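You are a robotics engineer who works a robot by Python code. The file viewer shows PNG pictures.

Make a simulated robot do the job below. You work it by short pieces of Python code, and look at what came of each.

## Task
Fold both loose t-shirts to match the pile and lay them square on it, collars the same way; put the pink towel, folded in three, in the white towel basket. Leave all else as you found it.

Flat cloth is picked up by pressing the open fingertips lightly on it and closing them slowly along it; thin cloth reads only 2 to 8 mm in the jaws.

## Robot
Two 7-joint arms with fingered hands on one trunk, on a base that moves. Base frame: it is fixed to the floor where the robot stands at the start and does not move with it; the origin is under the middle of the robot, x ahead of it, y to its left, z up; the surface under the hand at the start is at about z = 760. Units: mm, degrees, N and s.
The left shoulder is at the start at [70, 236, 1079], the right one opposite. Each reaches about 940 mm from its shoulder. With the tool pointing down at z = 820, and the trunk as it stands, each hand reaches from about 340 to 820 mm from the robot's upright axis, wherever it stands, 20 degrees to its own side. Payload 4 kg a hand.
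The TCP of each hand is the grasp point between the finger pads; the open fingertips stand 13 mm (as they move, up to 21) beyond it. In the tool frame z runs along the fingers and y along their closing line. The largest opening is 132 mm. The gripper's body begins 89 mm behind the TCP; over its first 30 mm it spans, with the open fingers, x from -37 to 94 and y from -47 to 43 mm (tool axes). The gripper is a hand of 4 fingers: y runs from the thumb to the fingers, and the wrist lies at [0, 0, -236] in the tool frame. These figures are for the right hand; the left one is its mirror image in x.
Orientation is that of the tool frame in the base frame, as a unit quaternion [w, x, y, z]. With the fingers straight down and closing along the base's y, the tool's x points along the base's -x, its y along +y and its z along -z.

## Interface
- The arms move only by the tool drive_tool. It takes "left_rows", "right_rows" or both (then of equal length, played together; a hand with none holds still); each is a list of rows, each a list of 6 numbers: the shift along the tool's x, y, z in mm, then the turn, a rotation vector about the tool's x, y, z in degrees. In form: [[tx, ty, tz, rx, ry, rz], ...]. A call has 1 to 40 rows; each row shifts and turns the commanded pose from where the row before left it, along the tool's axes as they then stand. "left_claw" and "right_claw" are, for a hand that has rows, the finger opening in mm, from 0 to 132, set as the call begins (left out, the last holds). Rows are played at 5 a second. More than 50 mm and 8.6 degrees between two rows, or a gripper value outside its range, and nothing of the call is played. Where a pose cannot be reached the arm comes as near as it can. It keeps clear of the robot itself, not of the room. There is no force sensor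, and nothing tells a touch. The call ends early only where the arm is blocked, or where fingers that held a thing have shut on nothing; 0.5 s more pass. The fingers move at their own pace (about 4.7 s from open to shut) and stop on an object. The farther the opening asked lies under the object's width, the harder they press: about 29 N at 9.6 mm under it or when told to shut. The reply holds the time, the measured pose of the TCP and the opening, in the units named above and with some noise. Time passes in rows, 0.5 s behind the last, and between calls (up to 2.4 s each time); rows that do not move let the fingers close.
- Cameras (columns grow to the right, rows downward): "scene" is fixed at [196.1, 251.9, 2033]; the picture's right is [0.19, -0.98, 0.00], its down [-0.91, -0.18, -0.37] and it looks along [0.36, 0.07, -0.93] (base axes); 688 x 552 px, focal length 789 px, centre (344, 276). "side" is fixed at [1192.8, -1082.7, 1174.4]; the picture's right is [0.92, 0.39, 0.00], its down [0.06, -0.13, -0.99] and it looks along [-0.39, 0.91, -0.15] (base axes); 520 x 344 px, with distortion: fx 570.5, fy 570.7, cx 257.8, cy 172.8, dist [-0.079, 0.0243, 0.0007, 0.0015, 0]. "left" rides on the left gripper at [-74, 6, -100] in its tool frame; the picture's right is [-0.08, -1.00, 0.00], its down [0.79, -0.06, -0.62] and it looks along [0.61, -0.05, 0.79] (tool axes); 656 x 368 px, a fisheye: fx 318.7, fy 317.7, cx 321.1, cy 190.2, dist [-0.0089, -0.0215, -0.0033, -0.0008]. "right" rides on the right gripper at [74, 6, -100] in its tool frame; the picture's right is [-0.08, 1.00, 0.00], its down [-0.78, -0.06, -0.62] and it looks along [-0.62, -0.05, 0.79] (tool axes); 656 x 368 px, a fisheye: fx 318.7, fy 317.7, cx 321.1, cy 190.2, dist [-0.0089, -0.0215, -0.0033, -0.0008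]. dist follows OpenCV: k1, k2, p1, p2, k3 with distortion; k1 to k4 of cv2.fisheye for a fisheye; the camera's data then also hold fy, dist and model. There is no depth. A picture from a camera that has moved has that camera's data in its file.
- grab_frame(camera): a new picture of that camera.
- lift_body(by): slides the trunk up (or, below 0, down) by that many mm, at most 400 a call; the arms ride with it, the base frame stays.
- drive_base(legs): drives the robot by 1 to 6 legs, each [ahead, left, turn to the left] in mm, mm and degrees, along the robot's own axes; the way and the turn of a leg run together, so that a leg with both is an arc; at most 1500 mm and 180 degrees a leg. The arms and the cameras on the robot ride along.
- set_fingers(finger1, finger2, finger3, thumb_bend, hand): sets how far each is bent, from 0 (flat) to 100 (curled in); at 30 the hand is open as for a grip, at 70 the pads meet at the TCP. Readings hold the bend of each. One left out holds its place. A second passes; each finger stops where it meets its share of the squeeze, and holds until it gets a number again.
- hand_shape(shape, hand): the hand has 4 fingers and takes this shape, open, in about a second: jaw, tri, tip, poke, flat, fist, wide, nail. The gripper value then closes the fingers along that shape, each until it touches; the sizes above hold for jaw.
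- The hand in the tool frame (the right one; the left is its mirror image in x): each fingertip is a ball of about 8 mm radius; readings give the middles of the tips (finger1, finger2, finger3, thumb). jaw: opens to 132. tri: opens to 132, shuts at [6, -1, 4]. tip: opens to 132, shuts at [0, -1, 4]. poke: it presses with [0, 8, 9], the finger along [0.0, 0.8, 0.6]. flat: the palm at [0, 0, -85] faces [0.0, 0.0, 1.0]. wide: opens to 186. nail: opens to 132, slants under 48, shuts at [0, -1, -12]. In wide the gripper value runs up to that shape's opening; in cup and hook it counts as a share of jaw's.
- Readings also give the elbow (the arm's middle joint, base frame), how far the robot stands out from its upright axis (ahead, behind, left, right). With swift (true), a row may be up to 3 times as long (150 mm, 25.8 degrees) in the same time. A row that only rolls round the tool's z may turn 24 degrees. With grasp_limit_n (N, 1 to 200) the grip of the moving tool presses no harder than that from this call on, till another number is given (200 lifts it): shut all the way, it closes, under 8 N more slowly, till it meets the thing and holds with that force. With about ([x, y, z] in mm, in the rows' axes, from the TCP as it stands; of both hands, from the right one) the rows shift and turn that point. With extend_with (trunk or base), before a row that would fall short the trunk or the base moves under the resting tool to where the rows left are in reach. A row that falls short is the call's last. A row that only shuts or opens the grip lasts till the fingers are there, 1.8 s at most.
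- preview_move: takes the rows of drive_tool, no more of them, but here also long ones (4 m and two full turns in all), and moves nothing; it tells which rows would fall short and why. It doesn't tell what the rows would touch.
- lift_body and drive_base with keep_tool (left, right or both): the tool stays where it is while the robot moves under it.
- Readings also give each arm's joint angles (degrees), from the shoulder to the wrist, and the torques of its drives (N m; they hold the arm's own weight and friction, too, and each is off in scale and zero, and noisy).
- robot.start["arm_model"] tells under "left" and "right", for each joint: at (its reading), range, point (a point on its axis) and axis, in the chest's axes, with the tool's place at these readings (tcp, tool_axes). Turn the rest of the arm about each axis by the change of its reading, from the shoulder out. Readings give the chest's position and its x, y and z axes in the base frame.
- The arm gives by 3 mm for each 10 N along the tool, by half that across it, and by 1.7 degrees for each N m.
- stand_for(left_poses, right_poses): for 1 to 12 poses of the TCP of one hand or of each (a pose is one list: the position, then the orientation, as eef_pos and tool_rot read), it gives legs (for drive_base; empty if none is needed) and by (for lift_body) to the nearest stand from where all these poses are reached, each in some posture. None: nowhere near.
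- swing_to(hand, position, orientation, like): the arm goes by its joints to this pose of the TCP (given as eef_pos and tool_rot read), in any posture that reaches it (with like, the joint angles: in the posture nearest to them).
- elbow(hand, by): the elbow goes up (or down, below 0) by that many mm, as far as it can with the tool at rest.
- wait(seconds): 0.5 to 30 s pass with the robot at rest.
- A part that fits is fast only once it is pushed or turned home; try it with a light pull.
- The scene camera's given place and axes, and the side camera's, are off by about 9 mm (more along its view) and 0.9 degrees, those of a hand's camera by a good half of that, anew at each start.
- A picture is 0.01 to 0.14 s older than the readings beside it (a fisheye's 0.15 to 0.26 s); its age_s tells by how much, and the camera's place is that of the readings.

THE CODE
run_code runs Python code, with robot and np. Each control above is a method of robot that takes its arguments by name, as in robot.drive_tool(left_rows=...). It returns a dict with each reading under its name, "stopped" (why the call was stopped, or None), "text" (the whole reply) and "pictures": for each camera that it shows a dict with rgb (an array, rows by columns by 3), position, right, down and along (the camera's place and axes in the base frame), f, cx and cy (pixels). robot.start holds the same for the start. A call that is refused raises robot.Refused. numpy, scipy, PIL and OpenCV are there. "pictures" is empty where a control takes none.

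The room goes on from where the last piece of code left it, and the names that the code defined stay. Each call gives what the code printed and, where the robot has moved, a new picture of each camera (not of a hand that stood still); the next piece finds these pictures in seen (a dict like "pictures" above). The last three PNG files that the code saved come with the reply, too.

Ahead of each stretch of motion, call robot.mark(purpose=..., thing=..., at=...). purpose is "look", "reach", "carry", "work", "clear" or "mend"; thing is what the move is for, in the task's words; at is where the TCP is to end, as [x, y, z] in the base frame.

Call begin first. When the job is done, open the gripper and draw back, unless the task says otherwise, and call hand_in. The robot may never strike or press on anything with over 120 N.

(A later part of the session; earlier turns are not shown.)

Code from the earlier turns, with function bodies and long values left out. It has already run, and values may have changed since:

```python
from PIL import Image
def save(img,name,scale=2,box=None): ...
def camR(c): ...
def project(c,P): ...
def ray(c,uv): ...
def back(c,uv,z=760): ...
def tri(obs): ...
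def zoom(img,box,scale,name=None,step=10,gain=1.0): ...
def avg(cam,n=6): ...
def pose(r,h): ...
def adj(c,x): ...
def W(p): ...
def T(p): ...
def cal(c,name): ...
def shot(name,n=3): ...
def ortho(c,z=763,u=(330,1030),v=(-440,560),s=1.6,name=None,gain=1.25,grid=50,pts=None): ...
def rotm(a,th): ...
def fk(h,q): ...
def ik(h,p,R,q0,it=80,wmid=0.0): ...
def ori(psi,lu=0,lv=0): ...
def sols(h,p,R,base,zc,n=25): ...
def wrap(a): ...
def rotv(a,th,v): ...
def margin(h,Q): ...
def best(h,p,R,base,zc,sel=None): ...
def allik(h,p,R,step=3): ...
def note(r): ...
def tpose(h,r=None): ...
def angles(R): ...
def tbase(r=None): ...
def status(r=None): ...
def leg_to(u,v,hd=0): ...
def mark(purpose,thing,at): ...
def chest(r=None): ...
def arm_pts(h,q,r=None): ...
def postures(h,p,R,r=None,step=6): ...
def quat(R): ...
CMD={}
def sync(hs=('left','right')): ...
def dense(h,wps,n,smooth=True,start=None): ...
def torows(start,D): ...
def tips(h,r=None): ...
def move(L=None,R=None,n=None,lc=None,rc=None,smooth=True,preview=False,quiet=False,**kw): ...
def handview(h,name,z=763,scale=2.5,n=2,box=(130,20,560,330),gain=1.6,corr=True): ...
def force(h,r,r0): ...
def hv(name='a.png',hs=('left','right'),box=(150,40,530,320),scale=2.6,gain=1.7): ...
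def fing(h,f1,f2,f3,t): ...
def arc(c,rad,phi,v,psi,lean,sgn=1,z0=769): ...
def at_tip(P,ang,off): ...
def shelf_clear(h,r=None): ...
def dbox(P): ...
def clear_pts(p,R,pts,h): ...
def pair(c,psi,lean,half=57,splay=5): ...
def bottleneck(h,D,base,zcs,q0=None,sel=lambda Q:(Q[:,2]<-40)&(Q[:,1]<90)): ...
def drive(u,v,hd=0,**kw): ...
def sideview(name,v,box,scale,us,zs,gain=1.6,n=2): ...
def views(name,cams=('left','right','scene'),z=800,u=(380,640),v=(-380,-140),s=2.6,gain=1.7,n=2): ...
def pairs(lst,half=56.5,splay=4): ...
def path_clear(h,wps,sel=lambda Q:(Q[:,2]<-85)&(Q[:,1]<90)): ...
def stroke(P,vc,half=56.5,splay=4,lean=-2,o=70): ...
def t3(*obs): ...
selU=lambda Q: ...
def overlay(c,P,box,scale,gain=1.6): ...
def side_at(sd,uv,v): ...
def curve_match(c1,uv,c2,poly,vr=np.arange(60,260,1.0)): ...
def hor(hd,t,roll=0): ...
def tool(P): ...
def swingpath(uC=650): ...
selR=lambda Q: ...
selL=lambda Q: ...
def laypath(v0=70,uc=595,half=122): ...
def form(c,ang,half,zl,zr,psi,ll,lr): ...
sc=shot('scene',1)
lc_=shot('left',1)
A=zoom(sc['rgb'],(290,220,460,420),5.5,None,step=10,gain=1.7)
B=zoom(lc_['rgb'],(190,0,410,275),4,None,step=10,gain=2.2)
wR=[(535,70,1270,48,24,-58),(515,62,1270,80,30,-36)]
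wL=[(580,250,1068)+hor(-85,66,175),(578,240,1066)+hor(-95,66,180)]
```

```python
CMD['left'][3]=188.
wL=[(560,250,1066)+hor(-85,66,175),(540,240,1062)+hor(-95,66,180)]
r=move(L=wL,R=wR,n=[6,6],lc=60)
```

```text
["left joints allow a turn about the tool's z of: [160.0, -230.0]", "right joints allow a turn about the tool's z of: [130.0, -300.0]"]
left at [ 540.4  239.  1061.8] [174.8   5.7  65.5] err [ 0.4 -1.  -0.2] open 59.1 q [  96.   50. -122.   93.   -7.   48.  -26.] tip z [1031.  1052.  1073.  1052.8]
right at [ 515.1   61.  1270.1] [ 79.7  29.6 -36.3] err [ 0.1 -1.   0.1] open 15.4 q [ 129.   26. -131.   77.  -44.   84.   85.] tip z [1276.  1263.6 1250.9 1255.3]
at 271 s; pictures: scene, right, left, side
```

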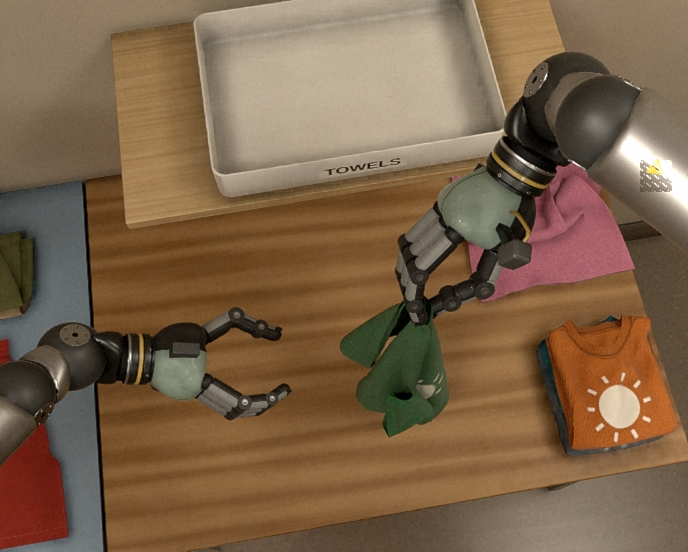

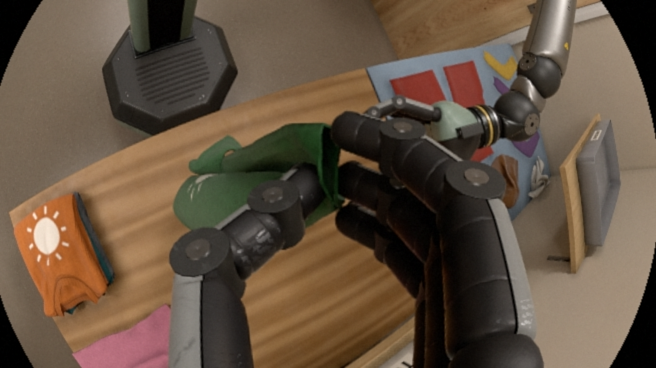

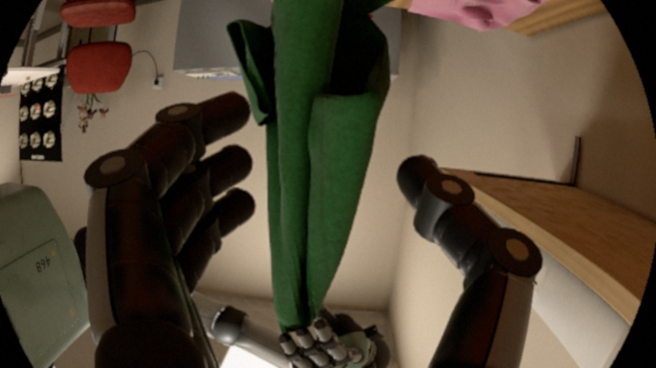

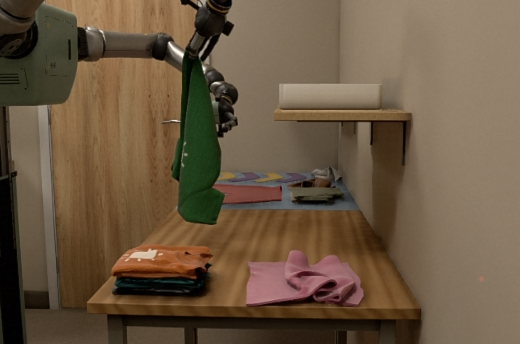

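```python
sc=shot('scene',1); lc_=shot('left',1); sd=shot('side',1)
A=zoom(sc['rgb'],(290,250,460,450),5.5,None,step=10,gain=1.7)
B=zoom(lc_['rgb'],(210,0,430,275),4,None,step=10,gain=2.2)
Image.fromarray(np.hstack([A[:1100],B[:1100]])).save('a.png')
```

```text
at 272 s; pictures: a.png
```

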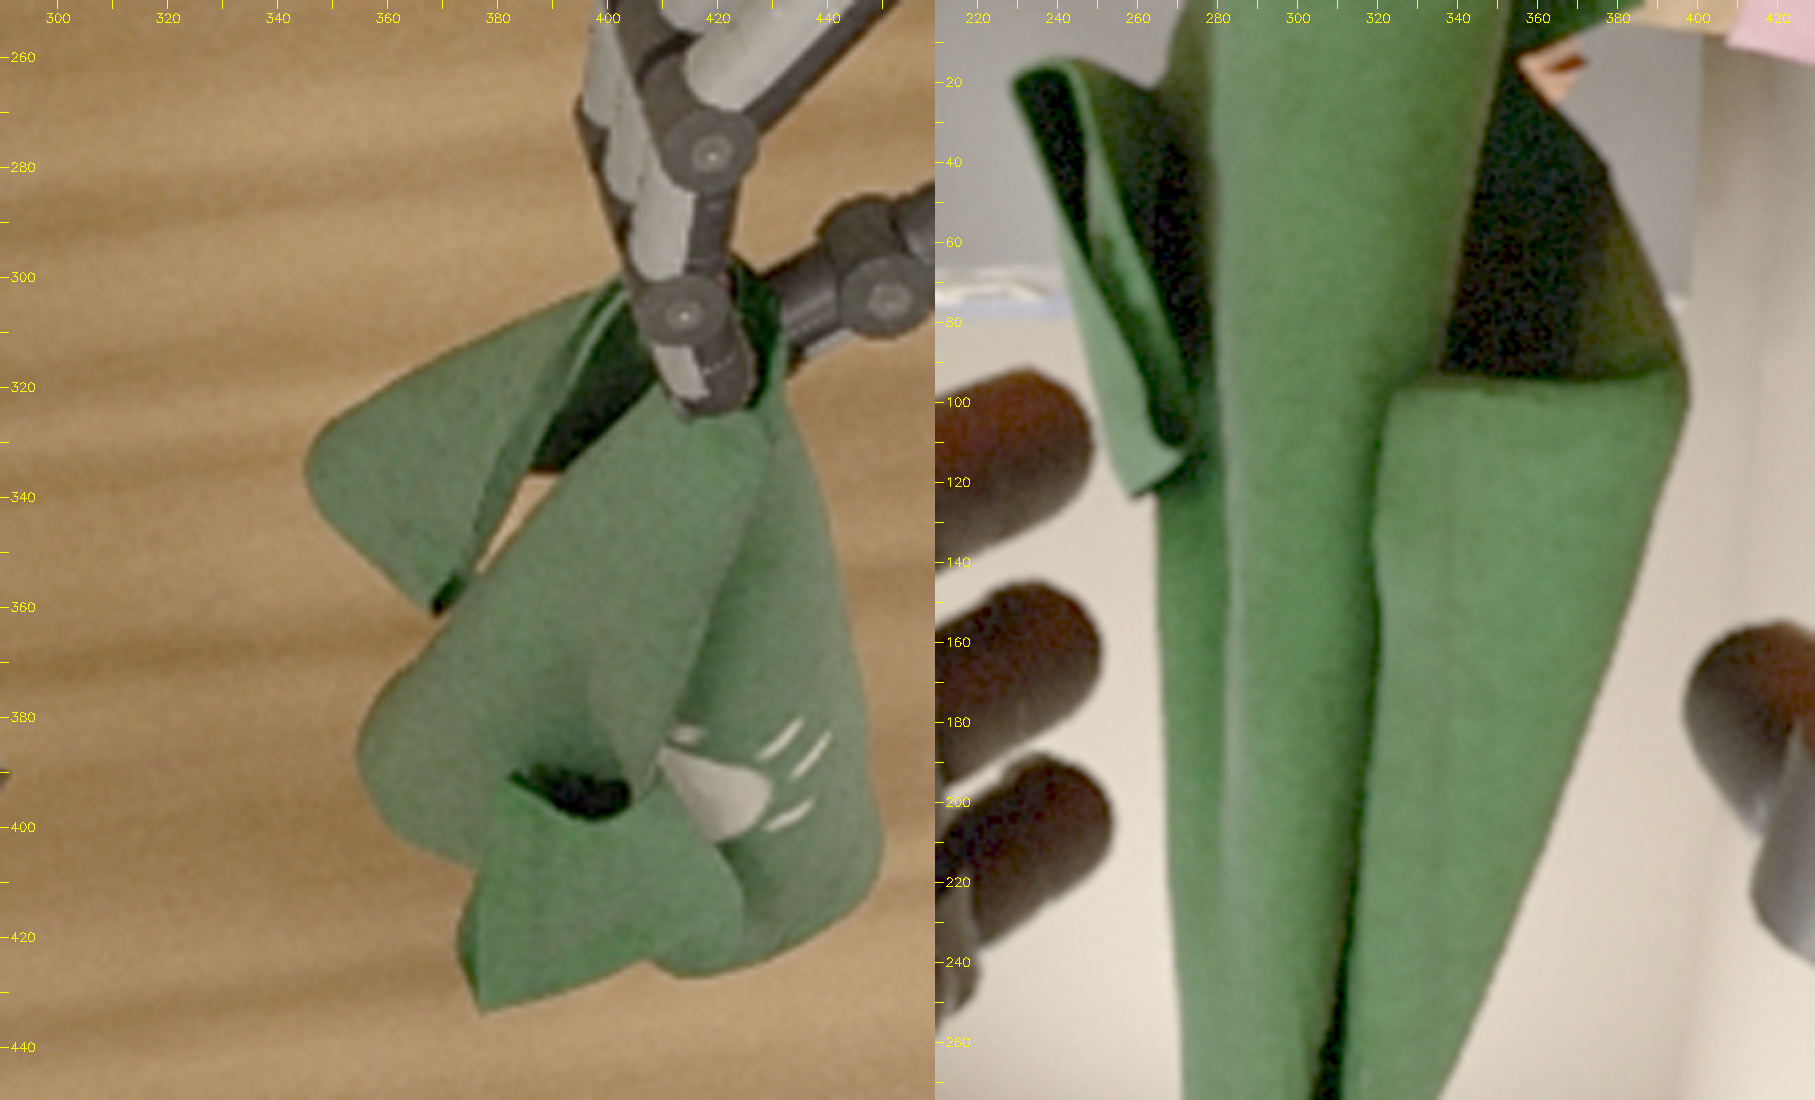

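```python
sc=shot('scene',2); lc_=shot('left',2); sd=shot('side',2)
A=zoom(sc['rgb'],(330,290,430,410),9,None,step=5,gain=1.9)
B=zoom(lc_['rgb'],(270,30,420,210),6,None,step=10,gain=2.4)
Image.fromarray(np.hstack([A,B])).save('a.png')
```

```text
at 272 s; pictures: a.png
```

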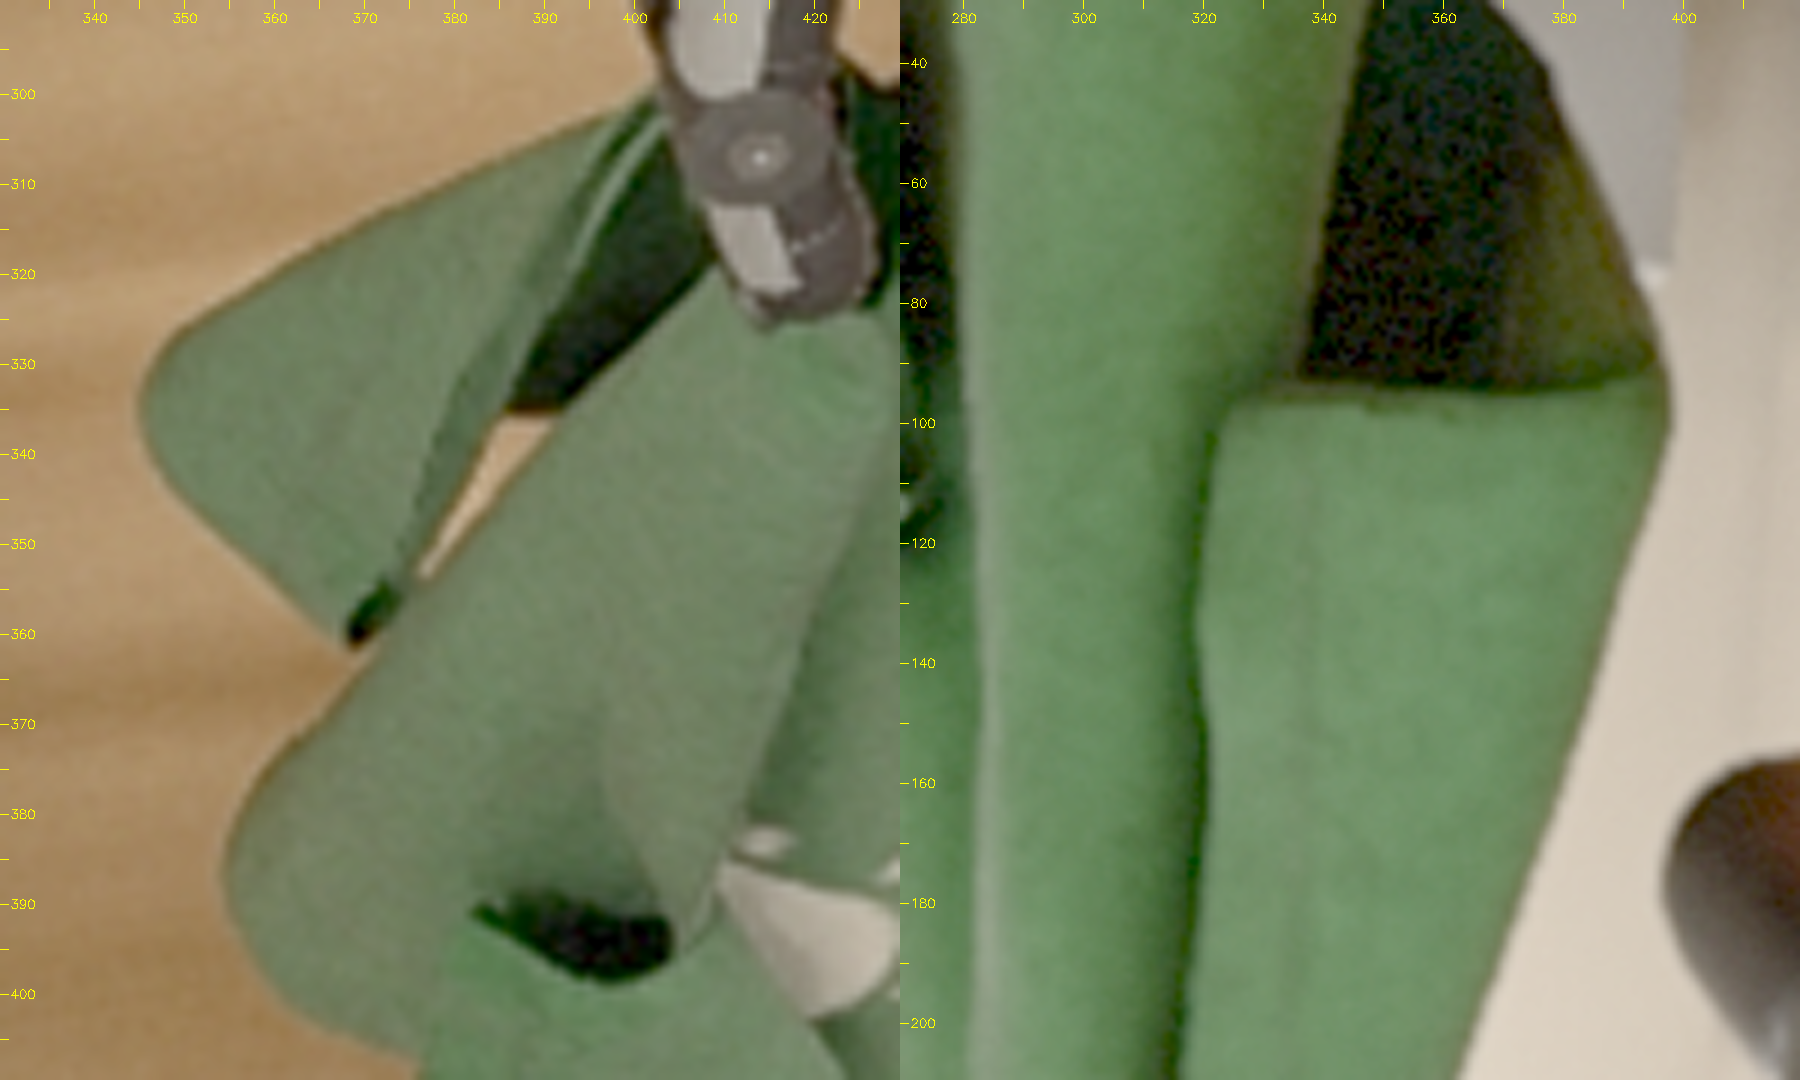

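```python
p,Rm=tpose('left')
for nm,a,b_ in (('B',(368,361),(324,98)),('apex',(345,335),(376,95)),('apex2',(349,327),(394,92)),('tail',(352,346),(354,96))):
    P,e=t3((sc,a),(lc_,b_)); print(nm,P,e,np.round(Rm.T@(P-p)),np.round(project(sd,W(P))))
c,im=sideview('a.png',130,(160,40,260,240),5,[480,520,560,600],[900,950,1000,1050,1100],gain=1.9,n=1)
```

```text
B [ 532.4  112.8 1024.1] [1.6 1.6] [ 18.  -3. 131.] [204. 147.]
apex [ 571.2  136.2 1021. ] [0.2 0.2] [  4. -40. 108.] [219. 147.]
apex2 [ 583.8  129.1 1016.7] [1.1 1.1] [  2. -53. 115.] [224. 149.]
tail [ 555.4  129.8 1022.3] [0.7 0.7] [  8. -24. 114.] [213. 147.]
at 272 s; pictures: a.png
```

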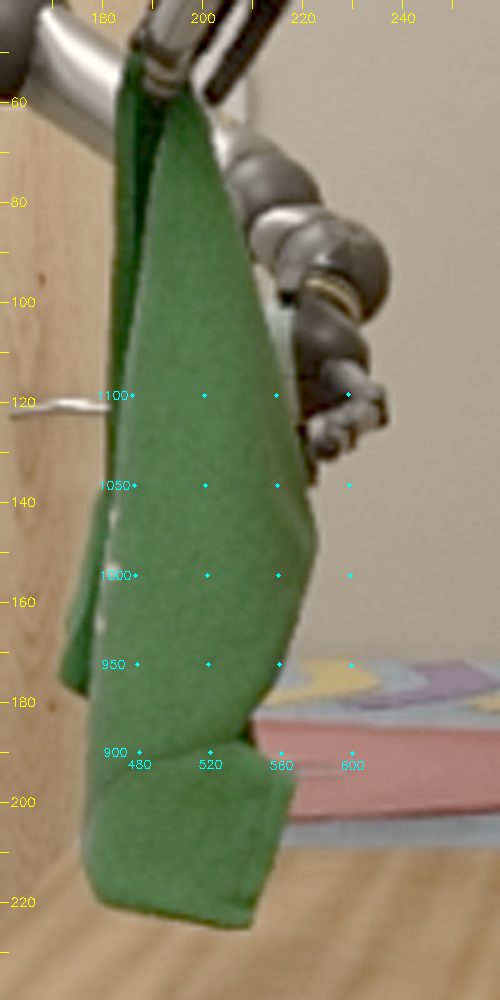

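```python
angK=hor(-103,68,180); Rk=ori(*angK); K=np.array([563,114,1037.])-5*Rk[:,2]
print(angK,K,path_clear('left',[tuple(K)+angK,(598,150,1062)+angK],selL))
mark('mend','green t-shirt',K)
r=move(L=[tuple(K-45*Rk[:,2])+angK,tuple(K)+angK],n=[4,4],lc=46)
sc=shot('scene',1); lc_=shot('left',1)
A=zoom(sc['rgb'],(310,290,420,410),9,None,step=5,gain=1.9)
B=zoom(lc_['rgb'],(240,60,420,276),5,None,step=10,gain=2.4)
Image.fromarray(np.hstack([A,B])).save('a.png')
```

```text
(167, np.float64(15.296671695382821), np.float64(66.257164405396)) [ 564.   118.5 1038.9] [66.4, 35.3]
["left joints allow a turn about the tool's z of: [180.0, -240.0]"]
left at [ 564.   116.3 1039. ] [166.7  15.3  66. ] err [-0.1 -2.2  0.1] open 45.4 q [  88.   31. -116.   78.   -5.   51.  -23.] tip z [1007.5 1029.4 1050.3 1030.1]
at 275 s; pictures: scene, left, side, a.png
```

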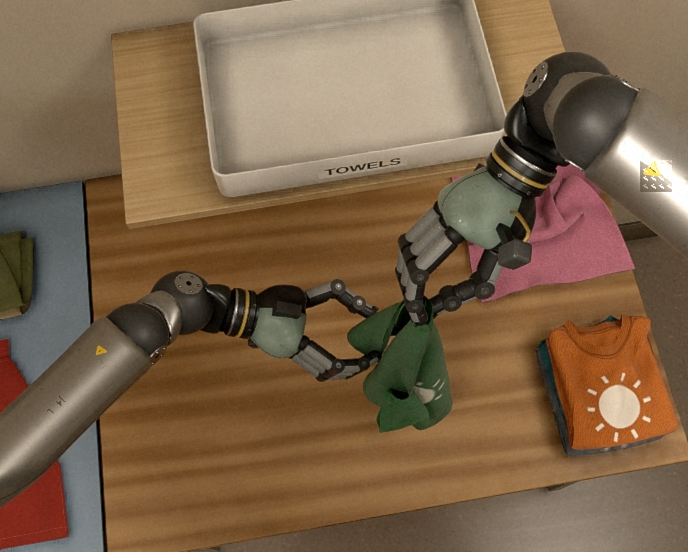

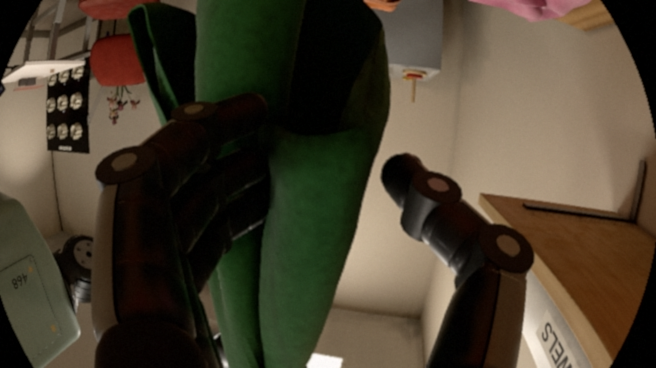

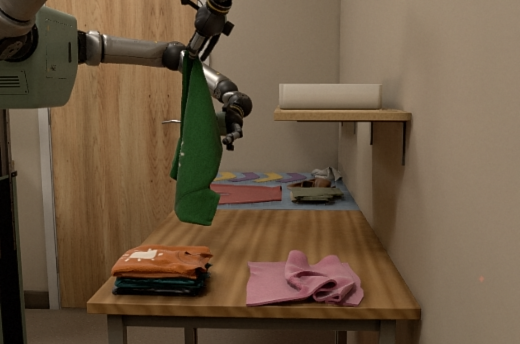

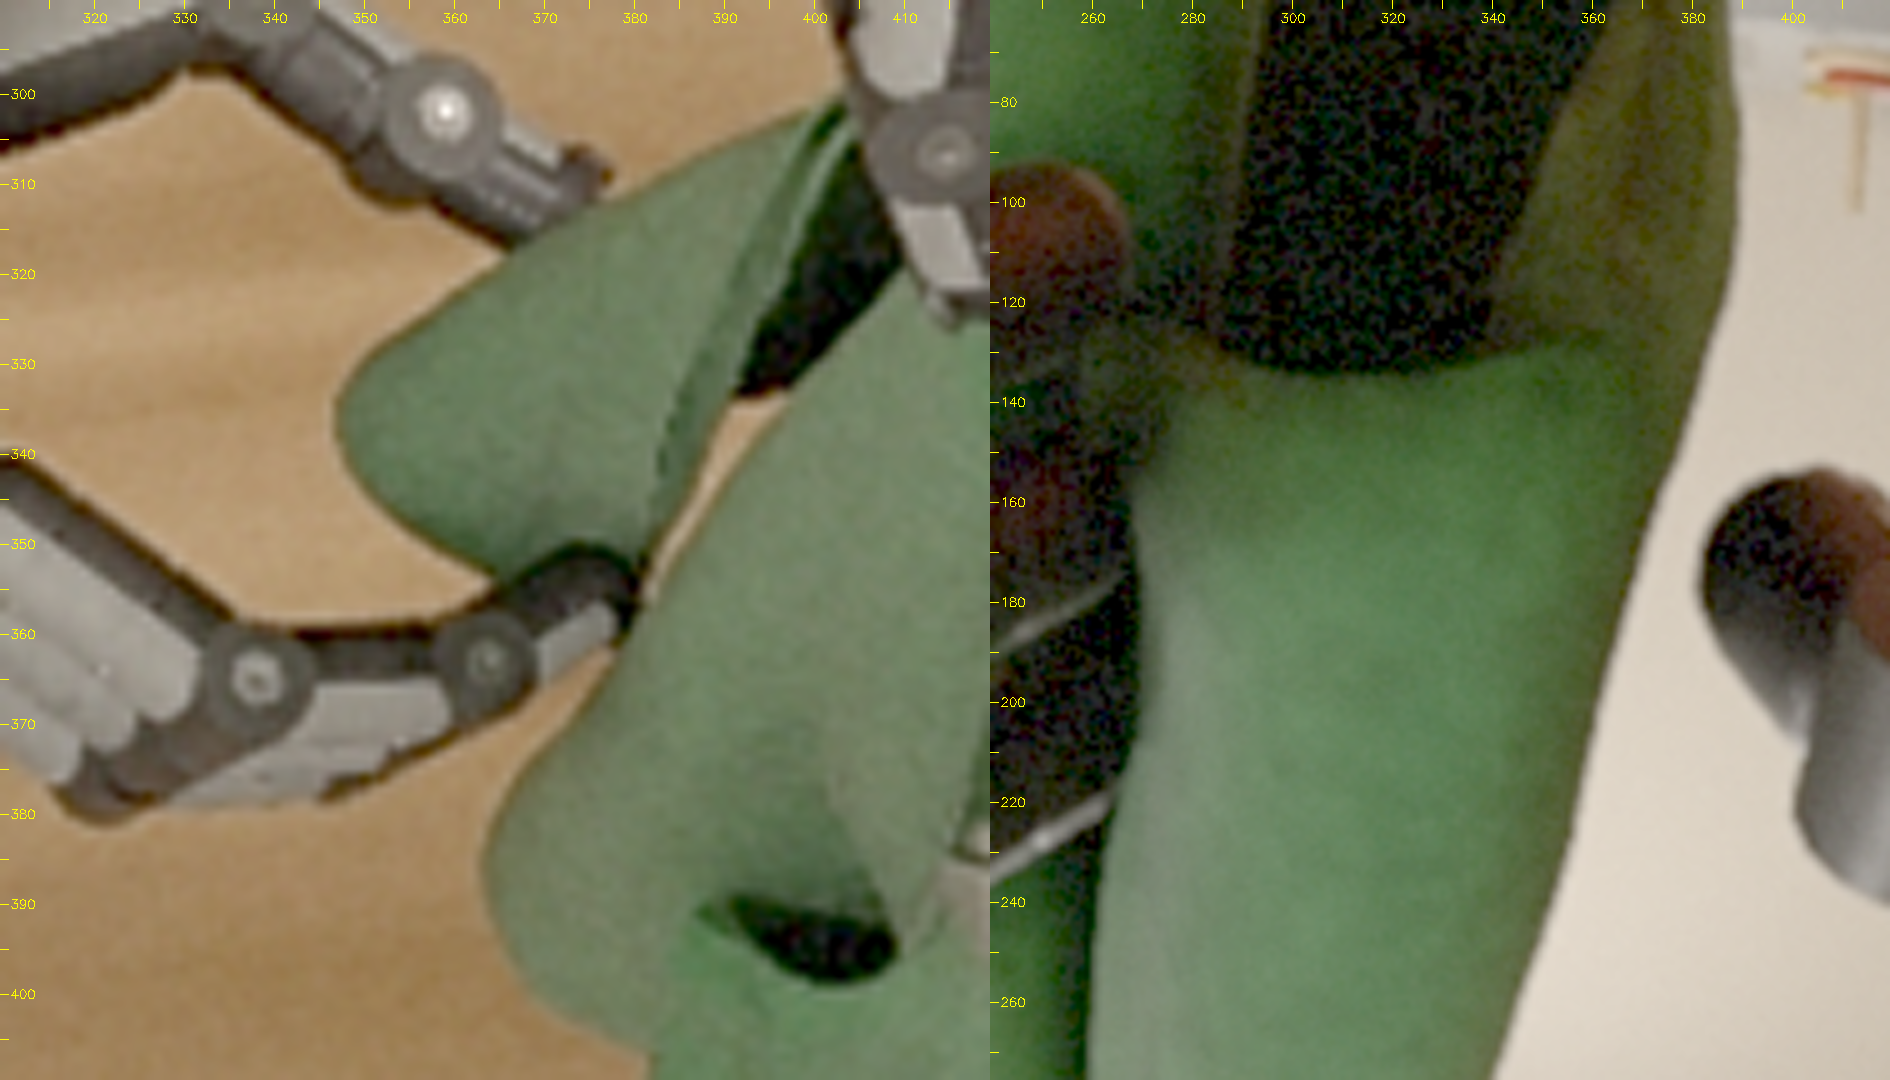

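```python
r=fing('left',69,70,69,70)
angK2=hor(-92,64,180)
r=move(L=[(598,152,1064)+angK2],n=[5])
sc=shot('scene',1); lc_=shot('left',1)
A=zoom(sc['rgb'],(290,260,440,425),6.5,None,step=10,gain=1.9)
B=zoom(lc_['rgb'],(240,60,420,274),5,None,step=10,gain=2.4)
Image.fromarray(np.hstack([A[:1070],B[:1070]])).save('a.png')
```

```text
left open 16.0 [69.0, 69.0, 69.0, 70.0] [[-23.0, 10.4, 5.0], [-0.1, 10.6, 5.8], [23.2, 9.5, 4.8], [-0.2, -11.7, 4.2]]
["left joints allow a turn about the tool's z of: [170.0, -230.0]"]
left at [ 597.9  150.1 1064.1] [178.    2.2  63.9] err [-0.1 -1.9  0.1] open 15.8 q [  92.   37. -115.   84.   -8.   42.  -19.] tip z [1033.2 1053.5 1074.8 1054.1]
at 279 s; pictures: scene, left, side, a.png
```

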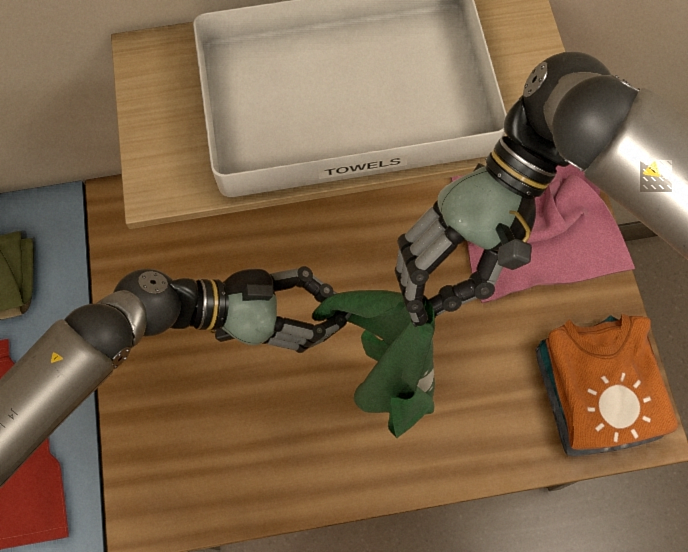

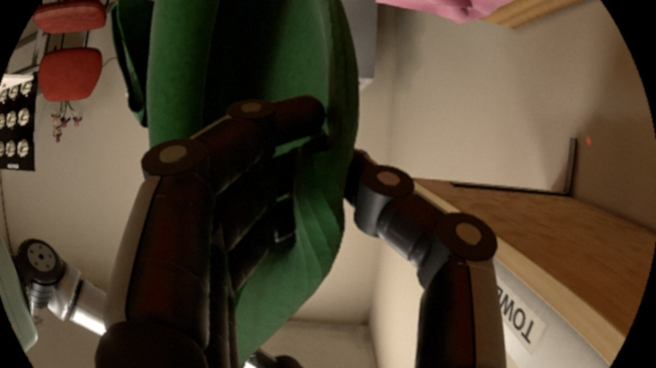

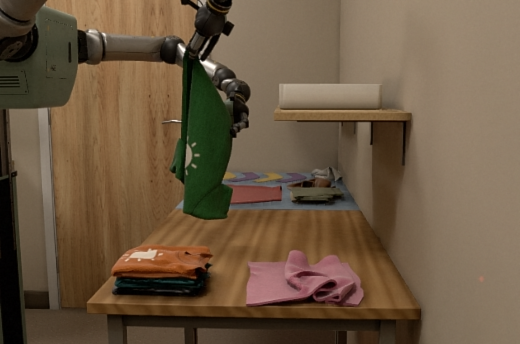

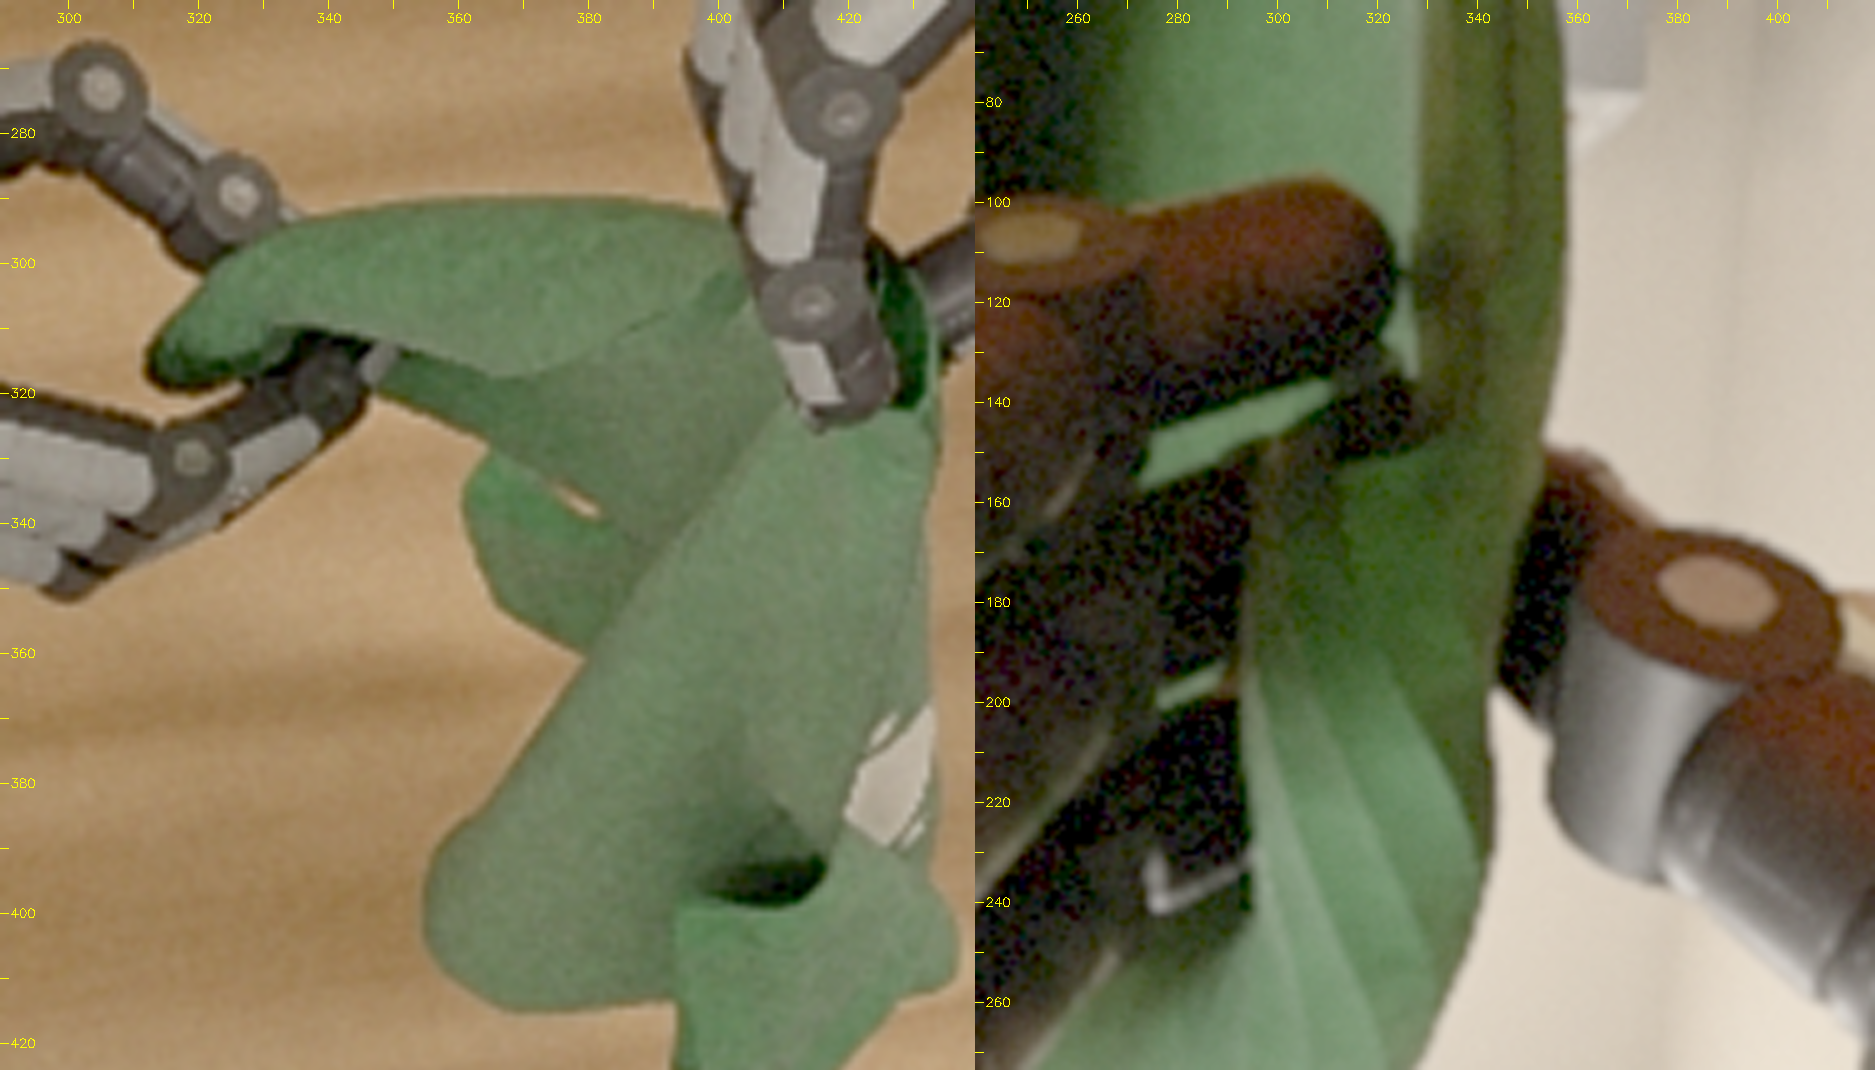

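```python
c0=CMD['left'][:3].copy(); Rk2=ori(*angK2)
r=move(L=[tuple(c0)+angK2,tuple(c0-50*Rk2[:,2]+[-8,0,-14])+angK2],n=[3,4],lc=46)
```

```text
["left joints allow a turn about the tool's z of: [170.0, -230.0]"]
left at [ 591.7  194.7 1072.2] [178.    2.2  63.9] err [ 0.1 -2.2  0.3] open 46.9 q [  94.   42. -116.   86.  -10.   45.  -21.] tip z [1041.3 1061.4 1082.7 1062.5]
at 282 s; pictures: scene, left, side
```

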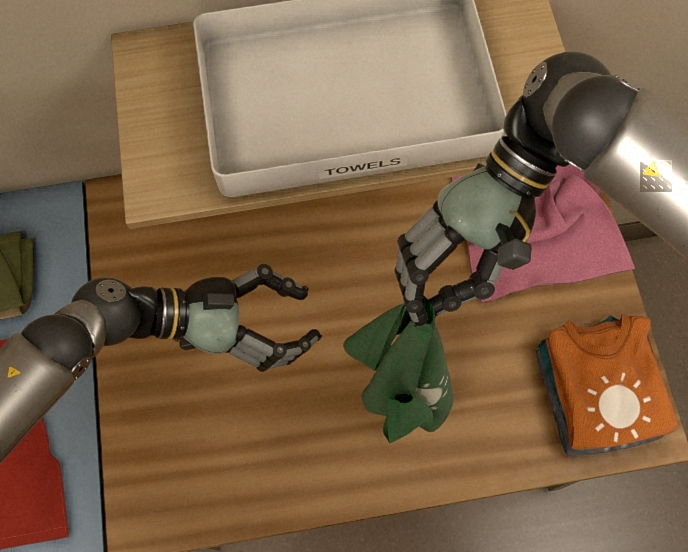

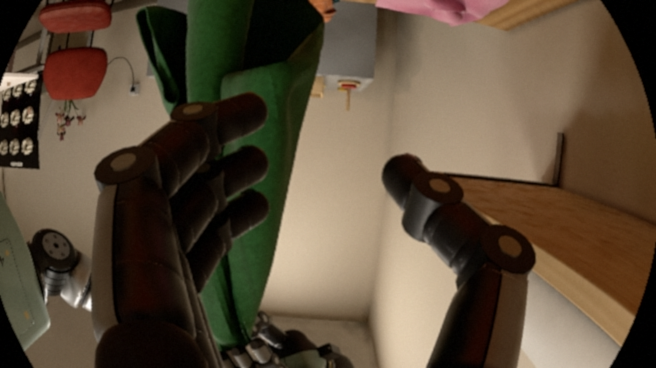

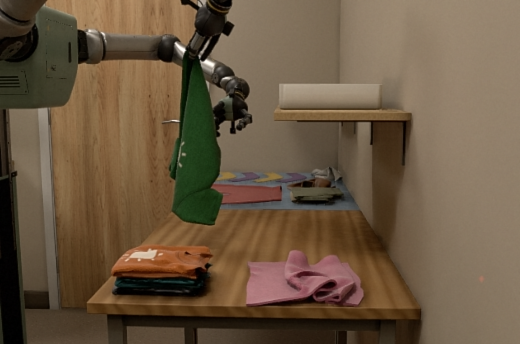

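```python
sc=shot('scene',1); lc_=shot('left',1); sd=shot('side',1)
A=zoom(sc['rgb'],(290,260,440,425),6.5,None,step=10,gain=1.9)
B=zoom(lc_['rgb'],(220,30,400,244),5,None,step=10,gain=2.4)
Image.fromarray(np.hstack([A[:1070],B[:1070]])).save('a.png')
```

```text
at 285 s; pictures: a.png
```

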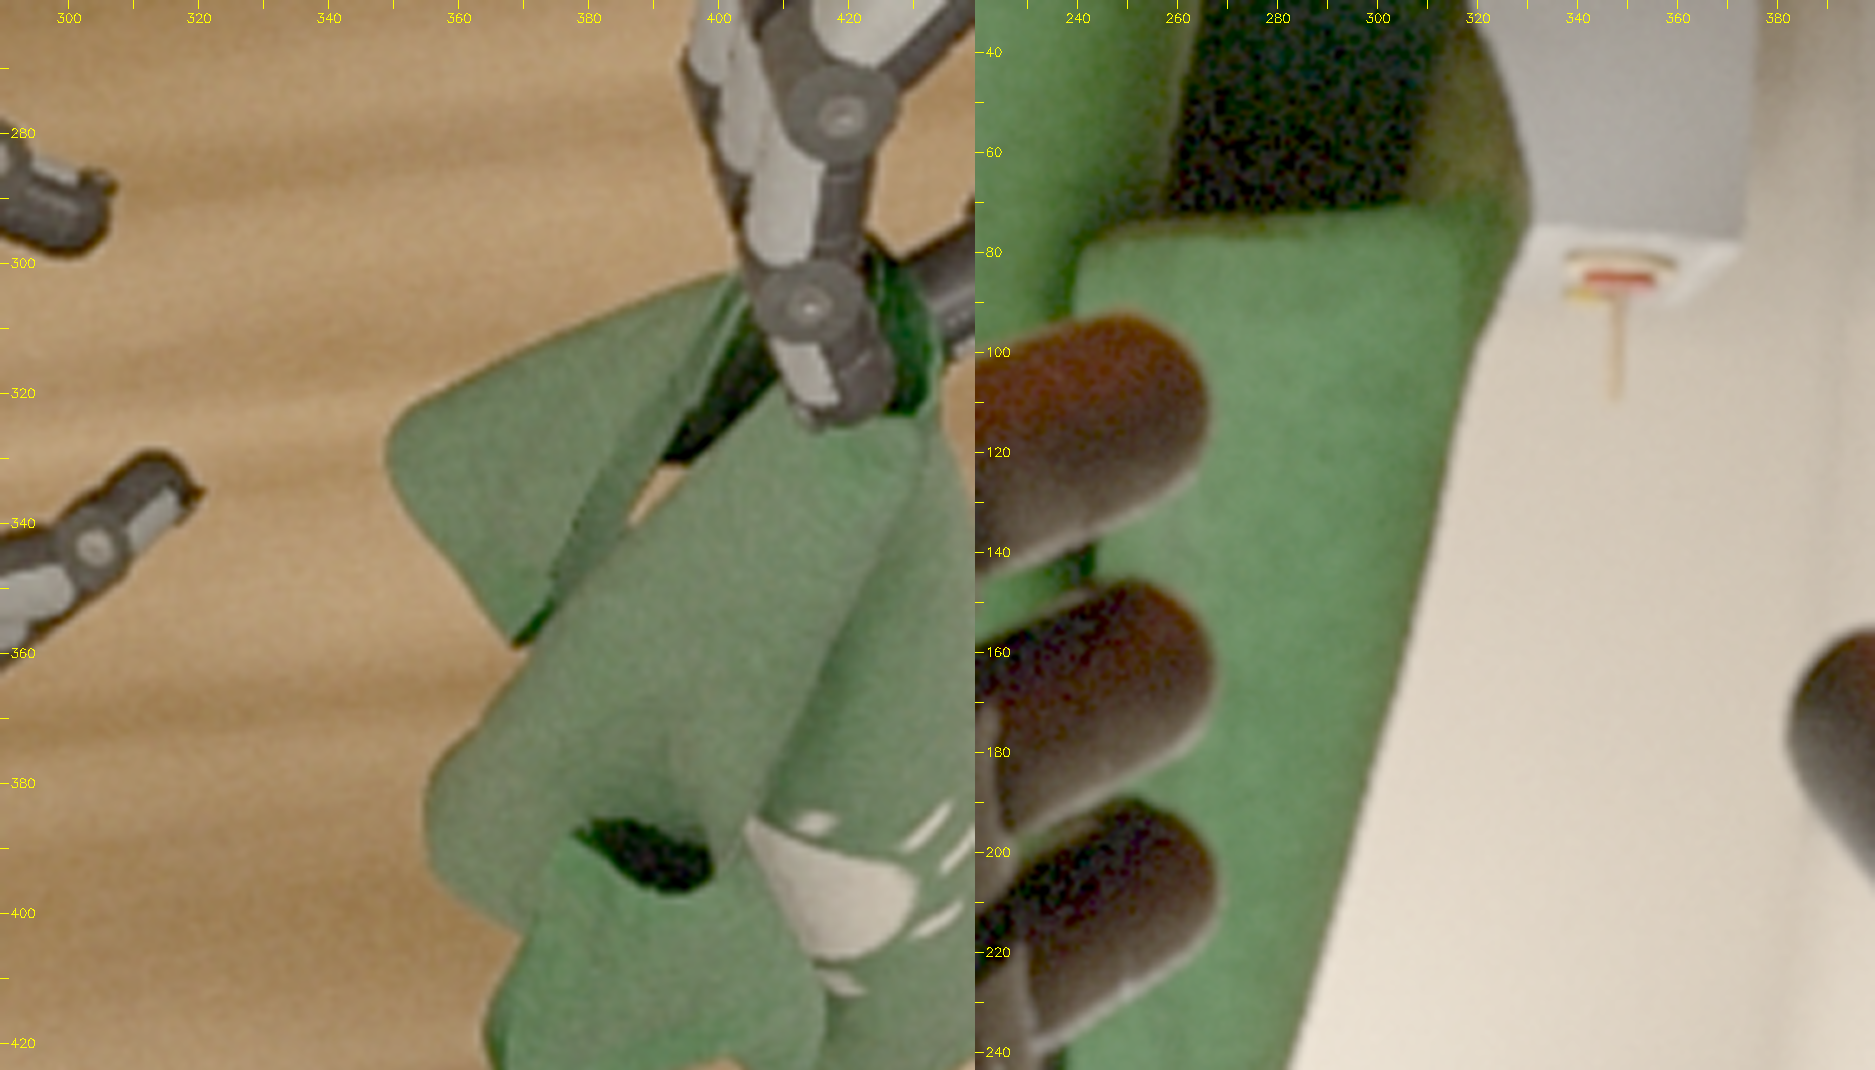

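```python
sc=shot('scene',1); lc_=shot('left',1)
A=zoom(sc['rgb'],(330,290,430,390),9,None,step=5,gain=1.9)
B=zoom(lc_['rgb'],(220,20,370,170),6,None,step=10,gain=2.4)
Image.fromarray(np.hstack([A,B])).save('a.png')
for nm,a,b_ in (('B',(368,359),(241,79)),('apex',(349,330),(314,74))):
    P,e=t3((sc,a),(lc_,b_)); print(nm,P,e)
```

```text
B [ 535.3  112.  1022.2] [1.4 1.4]
apex [ 581.4  129.5 1019.7] [3.7 3.7]
at 285 s; pictures: a.png
```

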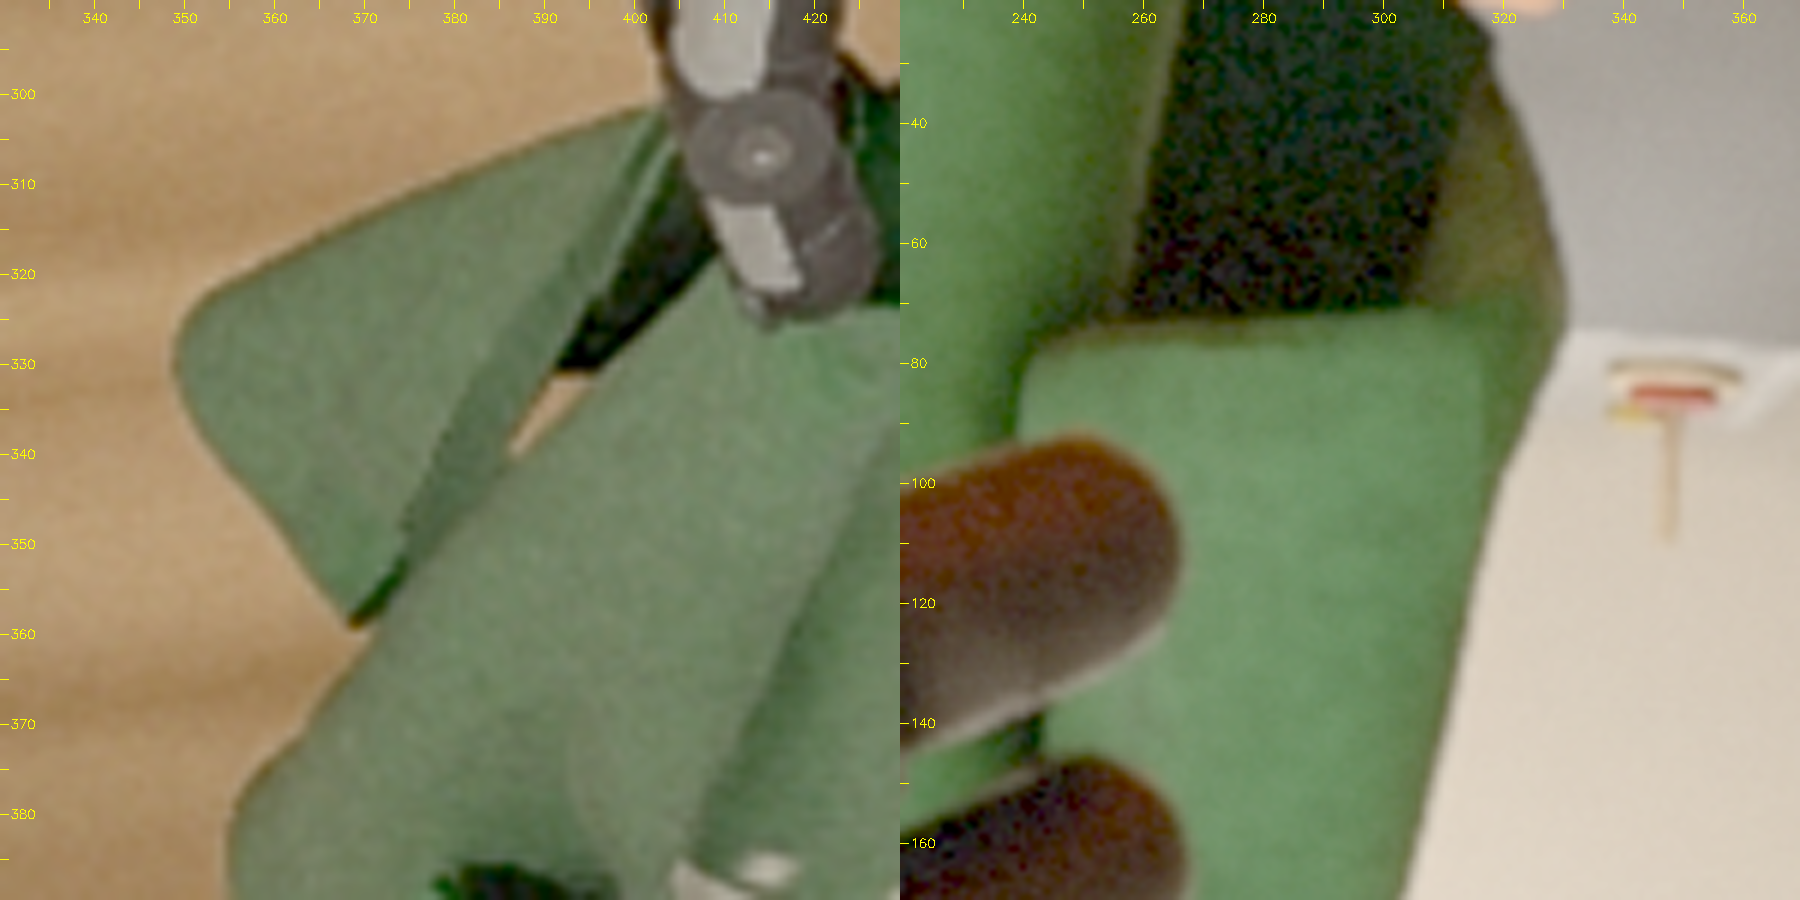

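```python
K=np.array([567,112,1037.])-5*Rk[:,2]
mark('mend','green t-shirt',K)
r=move(L=[tuple(K-40*Rk[:,2])+angK,tuple(K)+angK],n=[4,4])
r=fing('left',69,71,69,71)
hv('a.png',hs=('left',),box=(230,60,430,270),scale=4.5,gain=2.4)
Lw=[(562,200,1105,174,2,50),(545,252,1180,180,-12,24),(490,200,1175,210,-16,12),(458,108,1160,242,-20,6),(456,15,1145,270,-24,2)]
Rw=[(528,52,1268,125,10,-20),(555,38,1255,175,-15,0),(610,12,1235,210,-28,-3),(660,4,1217,242,-38,-3),(685,15,1200,270,-44,0)]
nn=[7,8,6,6,7]
print(CMD)
DL=dense('left',Lw,nn,True); DR=dense('right',Rw,nn,True)
print(np.round(np.linalg.norm(DL[:,:3]-DR[:,:3],axis=1)))
move(L=Lw,R=Rw,n=nn,preview=True)
```

```text
["left joints allow a turn about the tool's z of: [180.0, -240.0]"]
left at [ 568.5  114.3 1039. ] [166.9  15.2  66. ] err [ 0.4 -2.2  0.1] open 46.9 q [  87.   30. -114.   76.   -7.   51.  -25.] tip z [1007.7 1028.5 1050.4 1029.5]
left open 15.8 [68.0, 69.0, 69.0, 70.0] [[-22.9, 11.4, 6.2], [0.7, 9.5, 5.9], [23.0, 9.9, 6.0], [-0.2, -10.2, 4.4]]
{'left': array([ 568. ,  116.5, 1038.9,  167. ,   15.3,   66.3]), 'right': array([ 515.,   62., 1270.,   80.,   30.,  -36.])}
[238. 234. 230. 228. 225. 224. 223. 221. 220. 219. 220. 221. 223. 225. 227. 228. 228. 228. 229. 230. 231. 231. 232. 233. 234. 235. 234. 233. 232. 232. 233.
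 234. 235. 236.]
left rows 34 max step 17.9 6.1
right rows 34 max step 12.3 8.1
every row is in reach
at 290 s; pictures: scene, left, side, a.png
```

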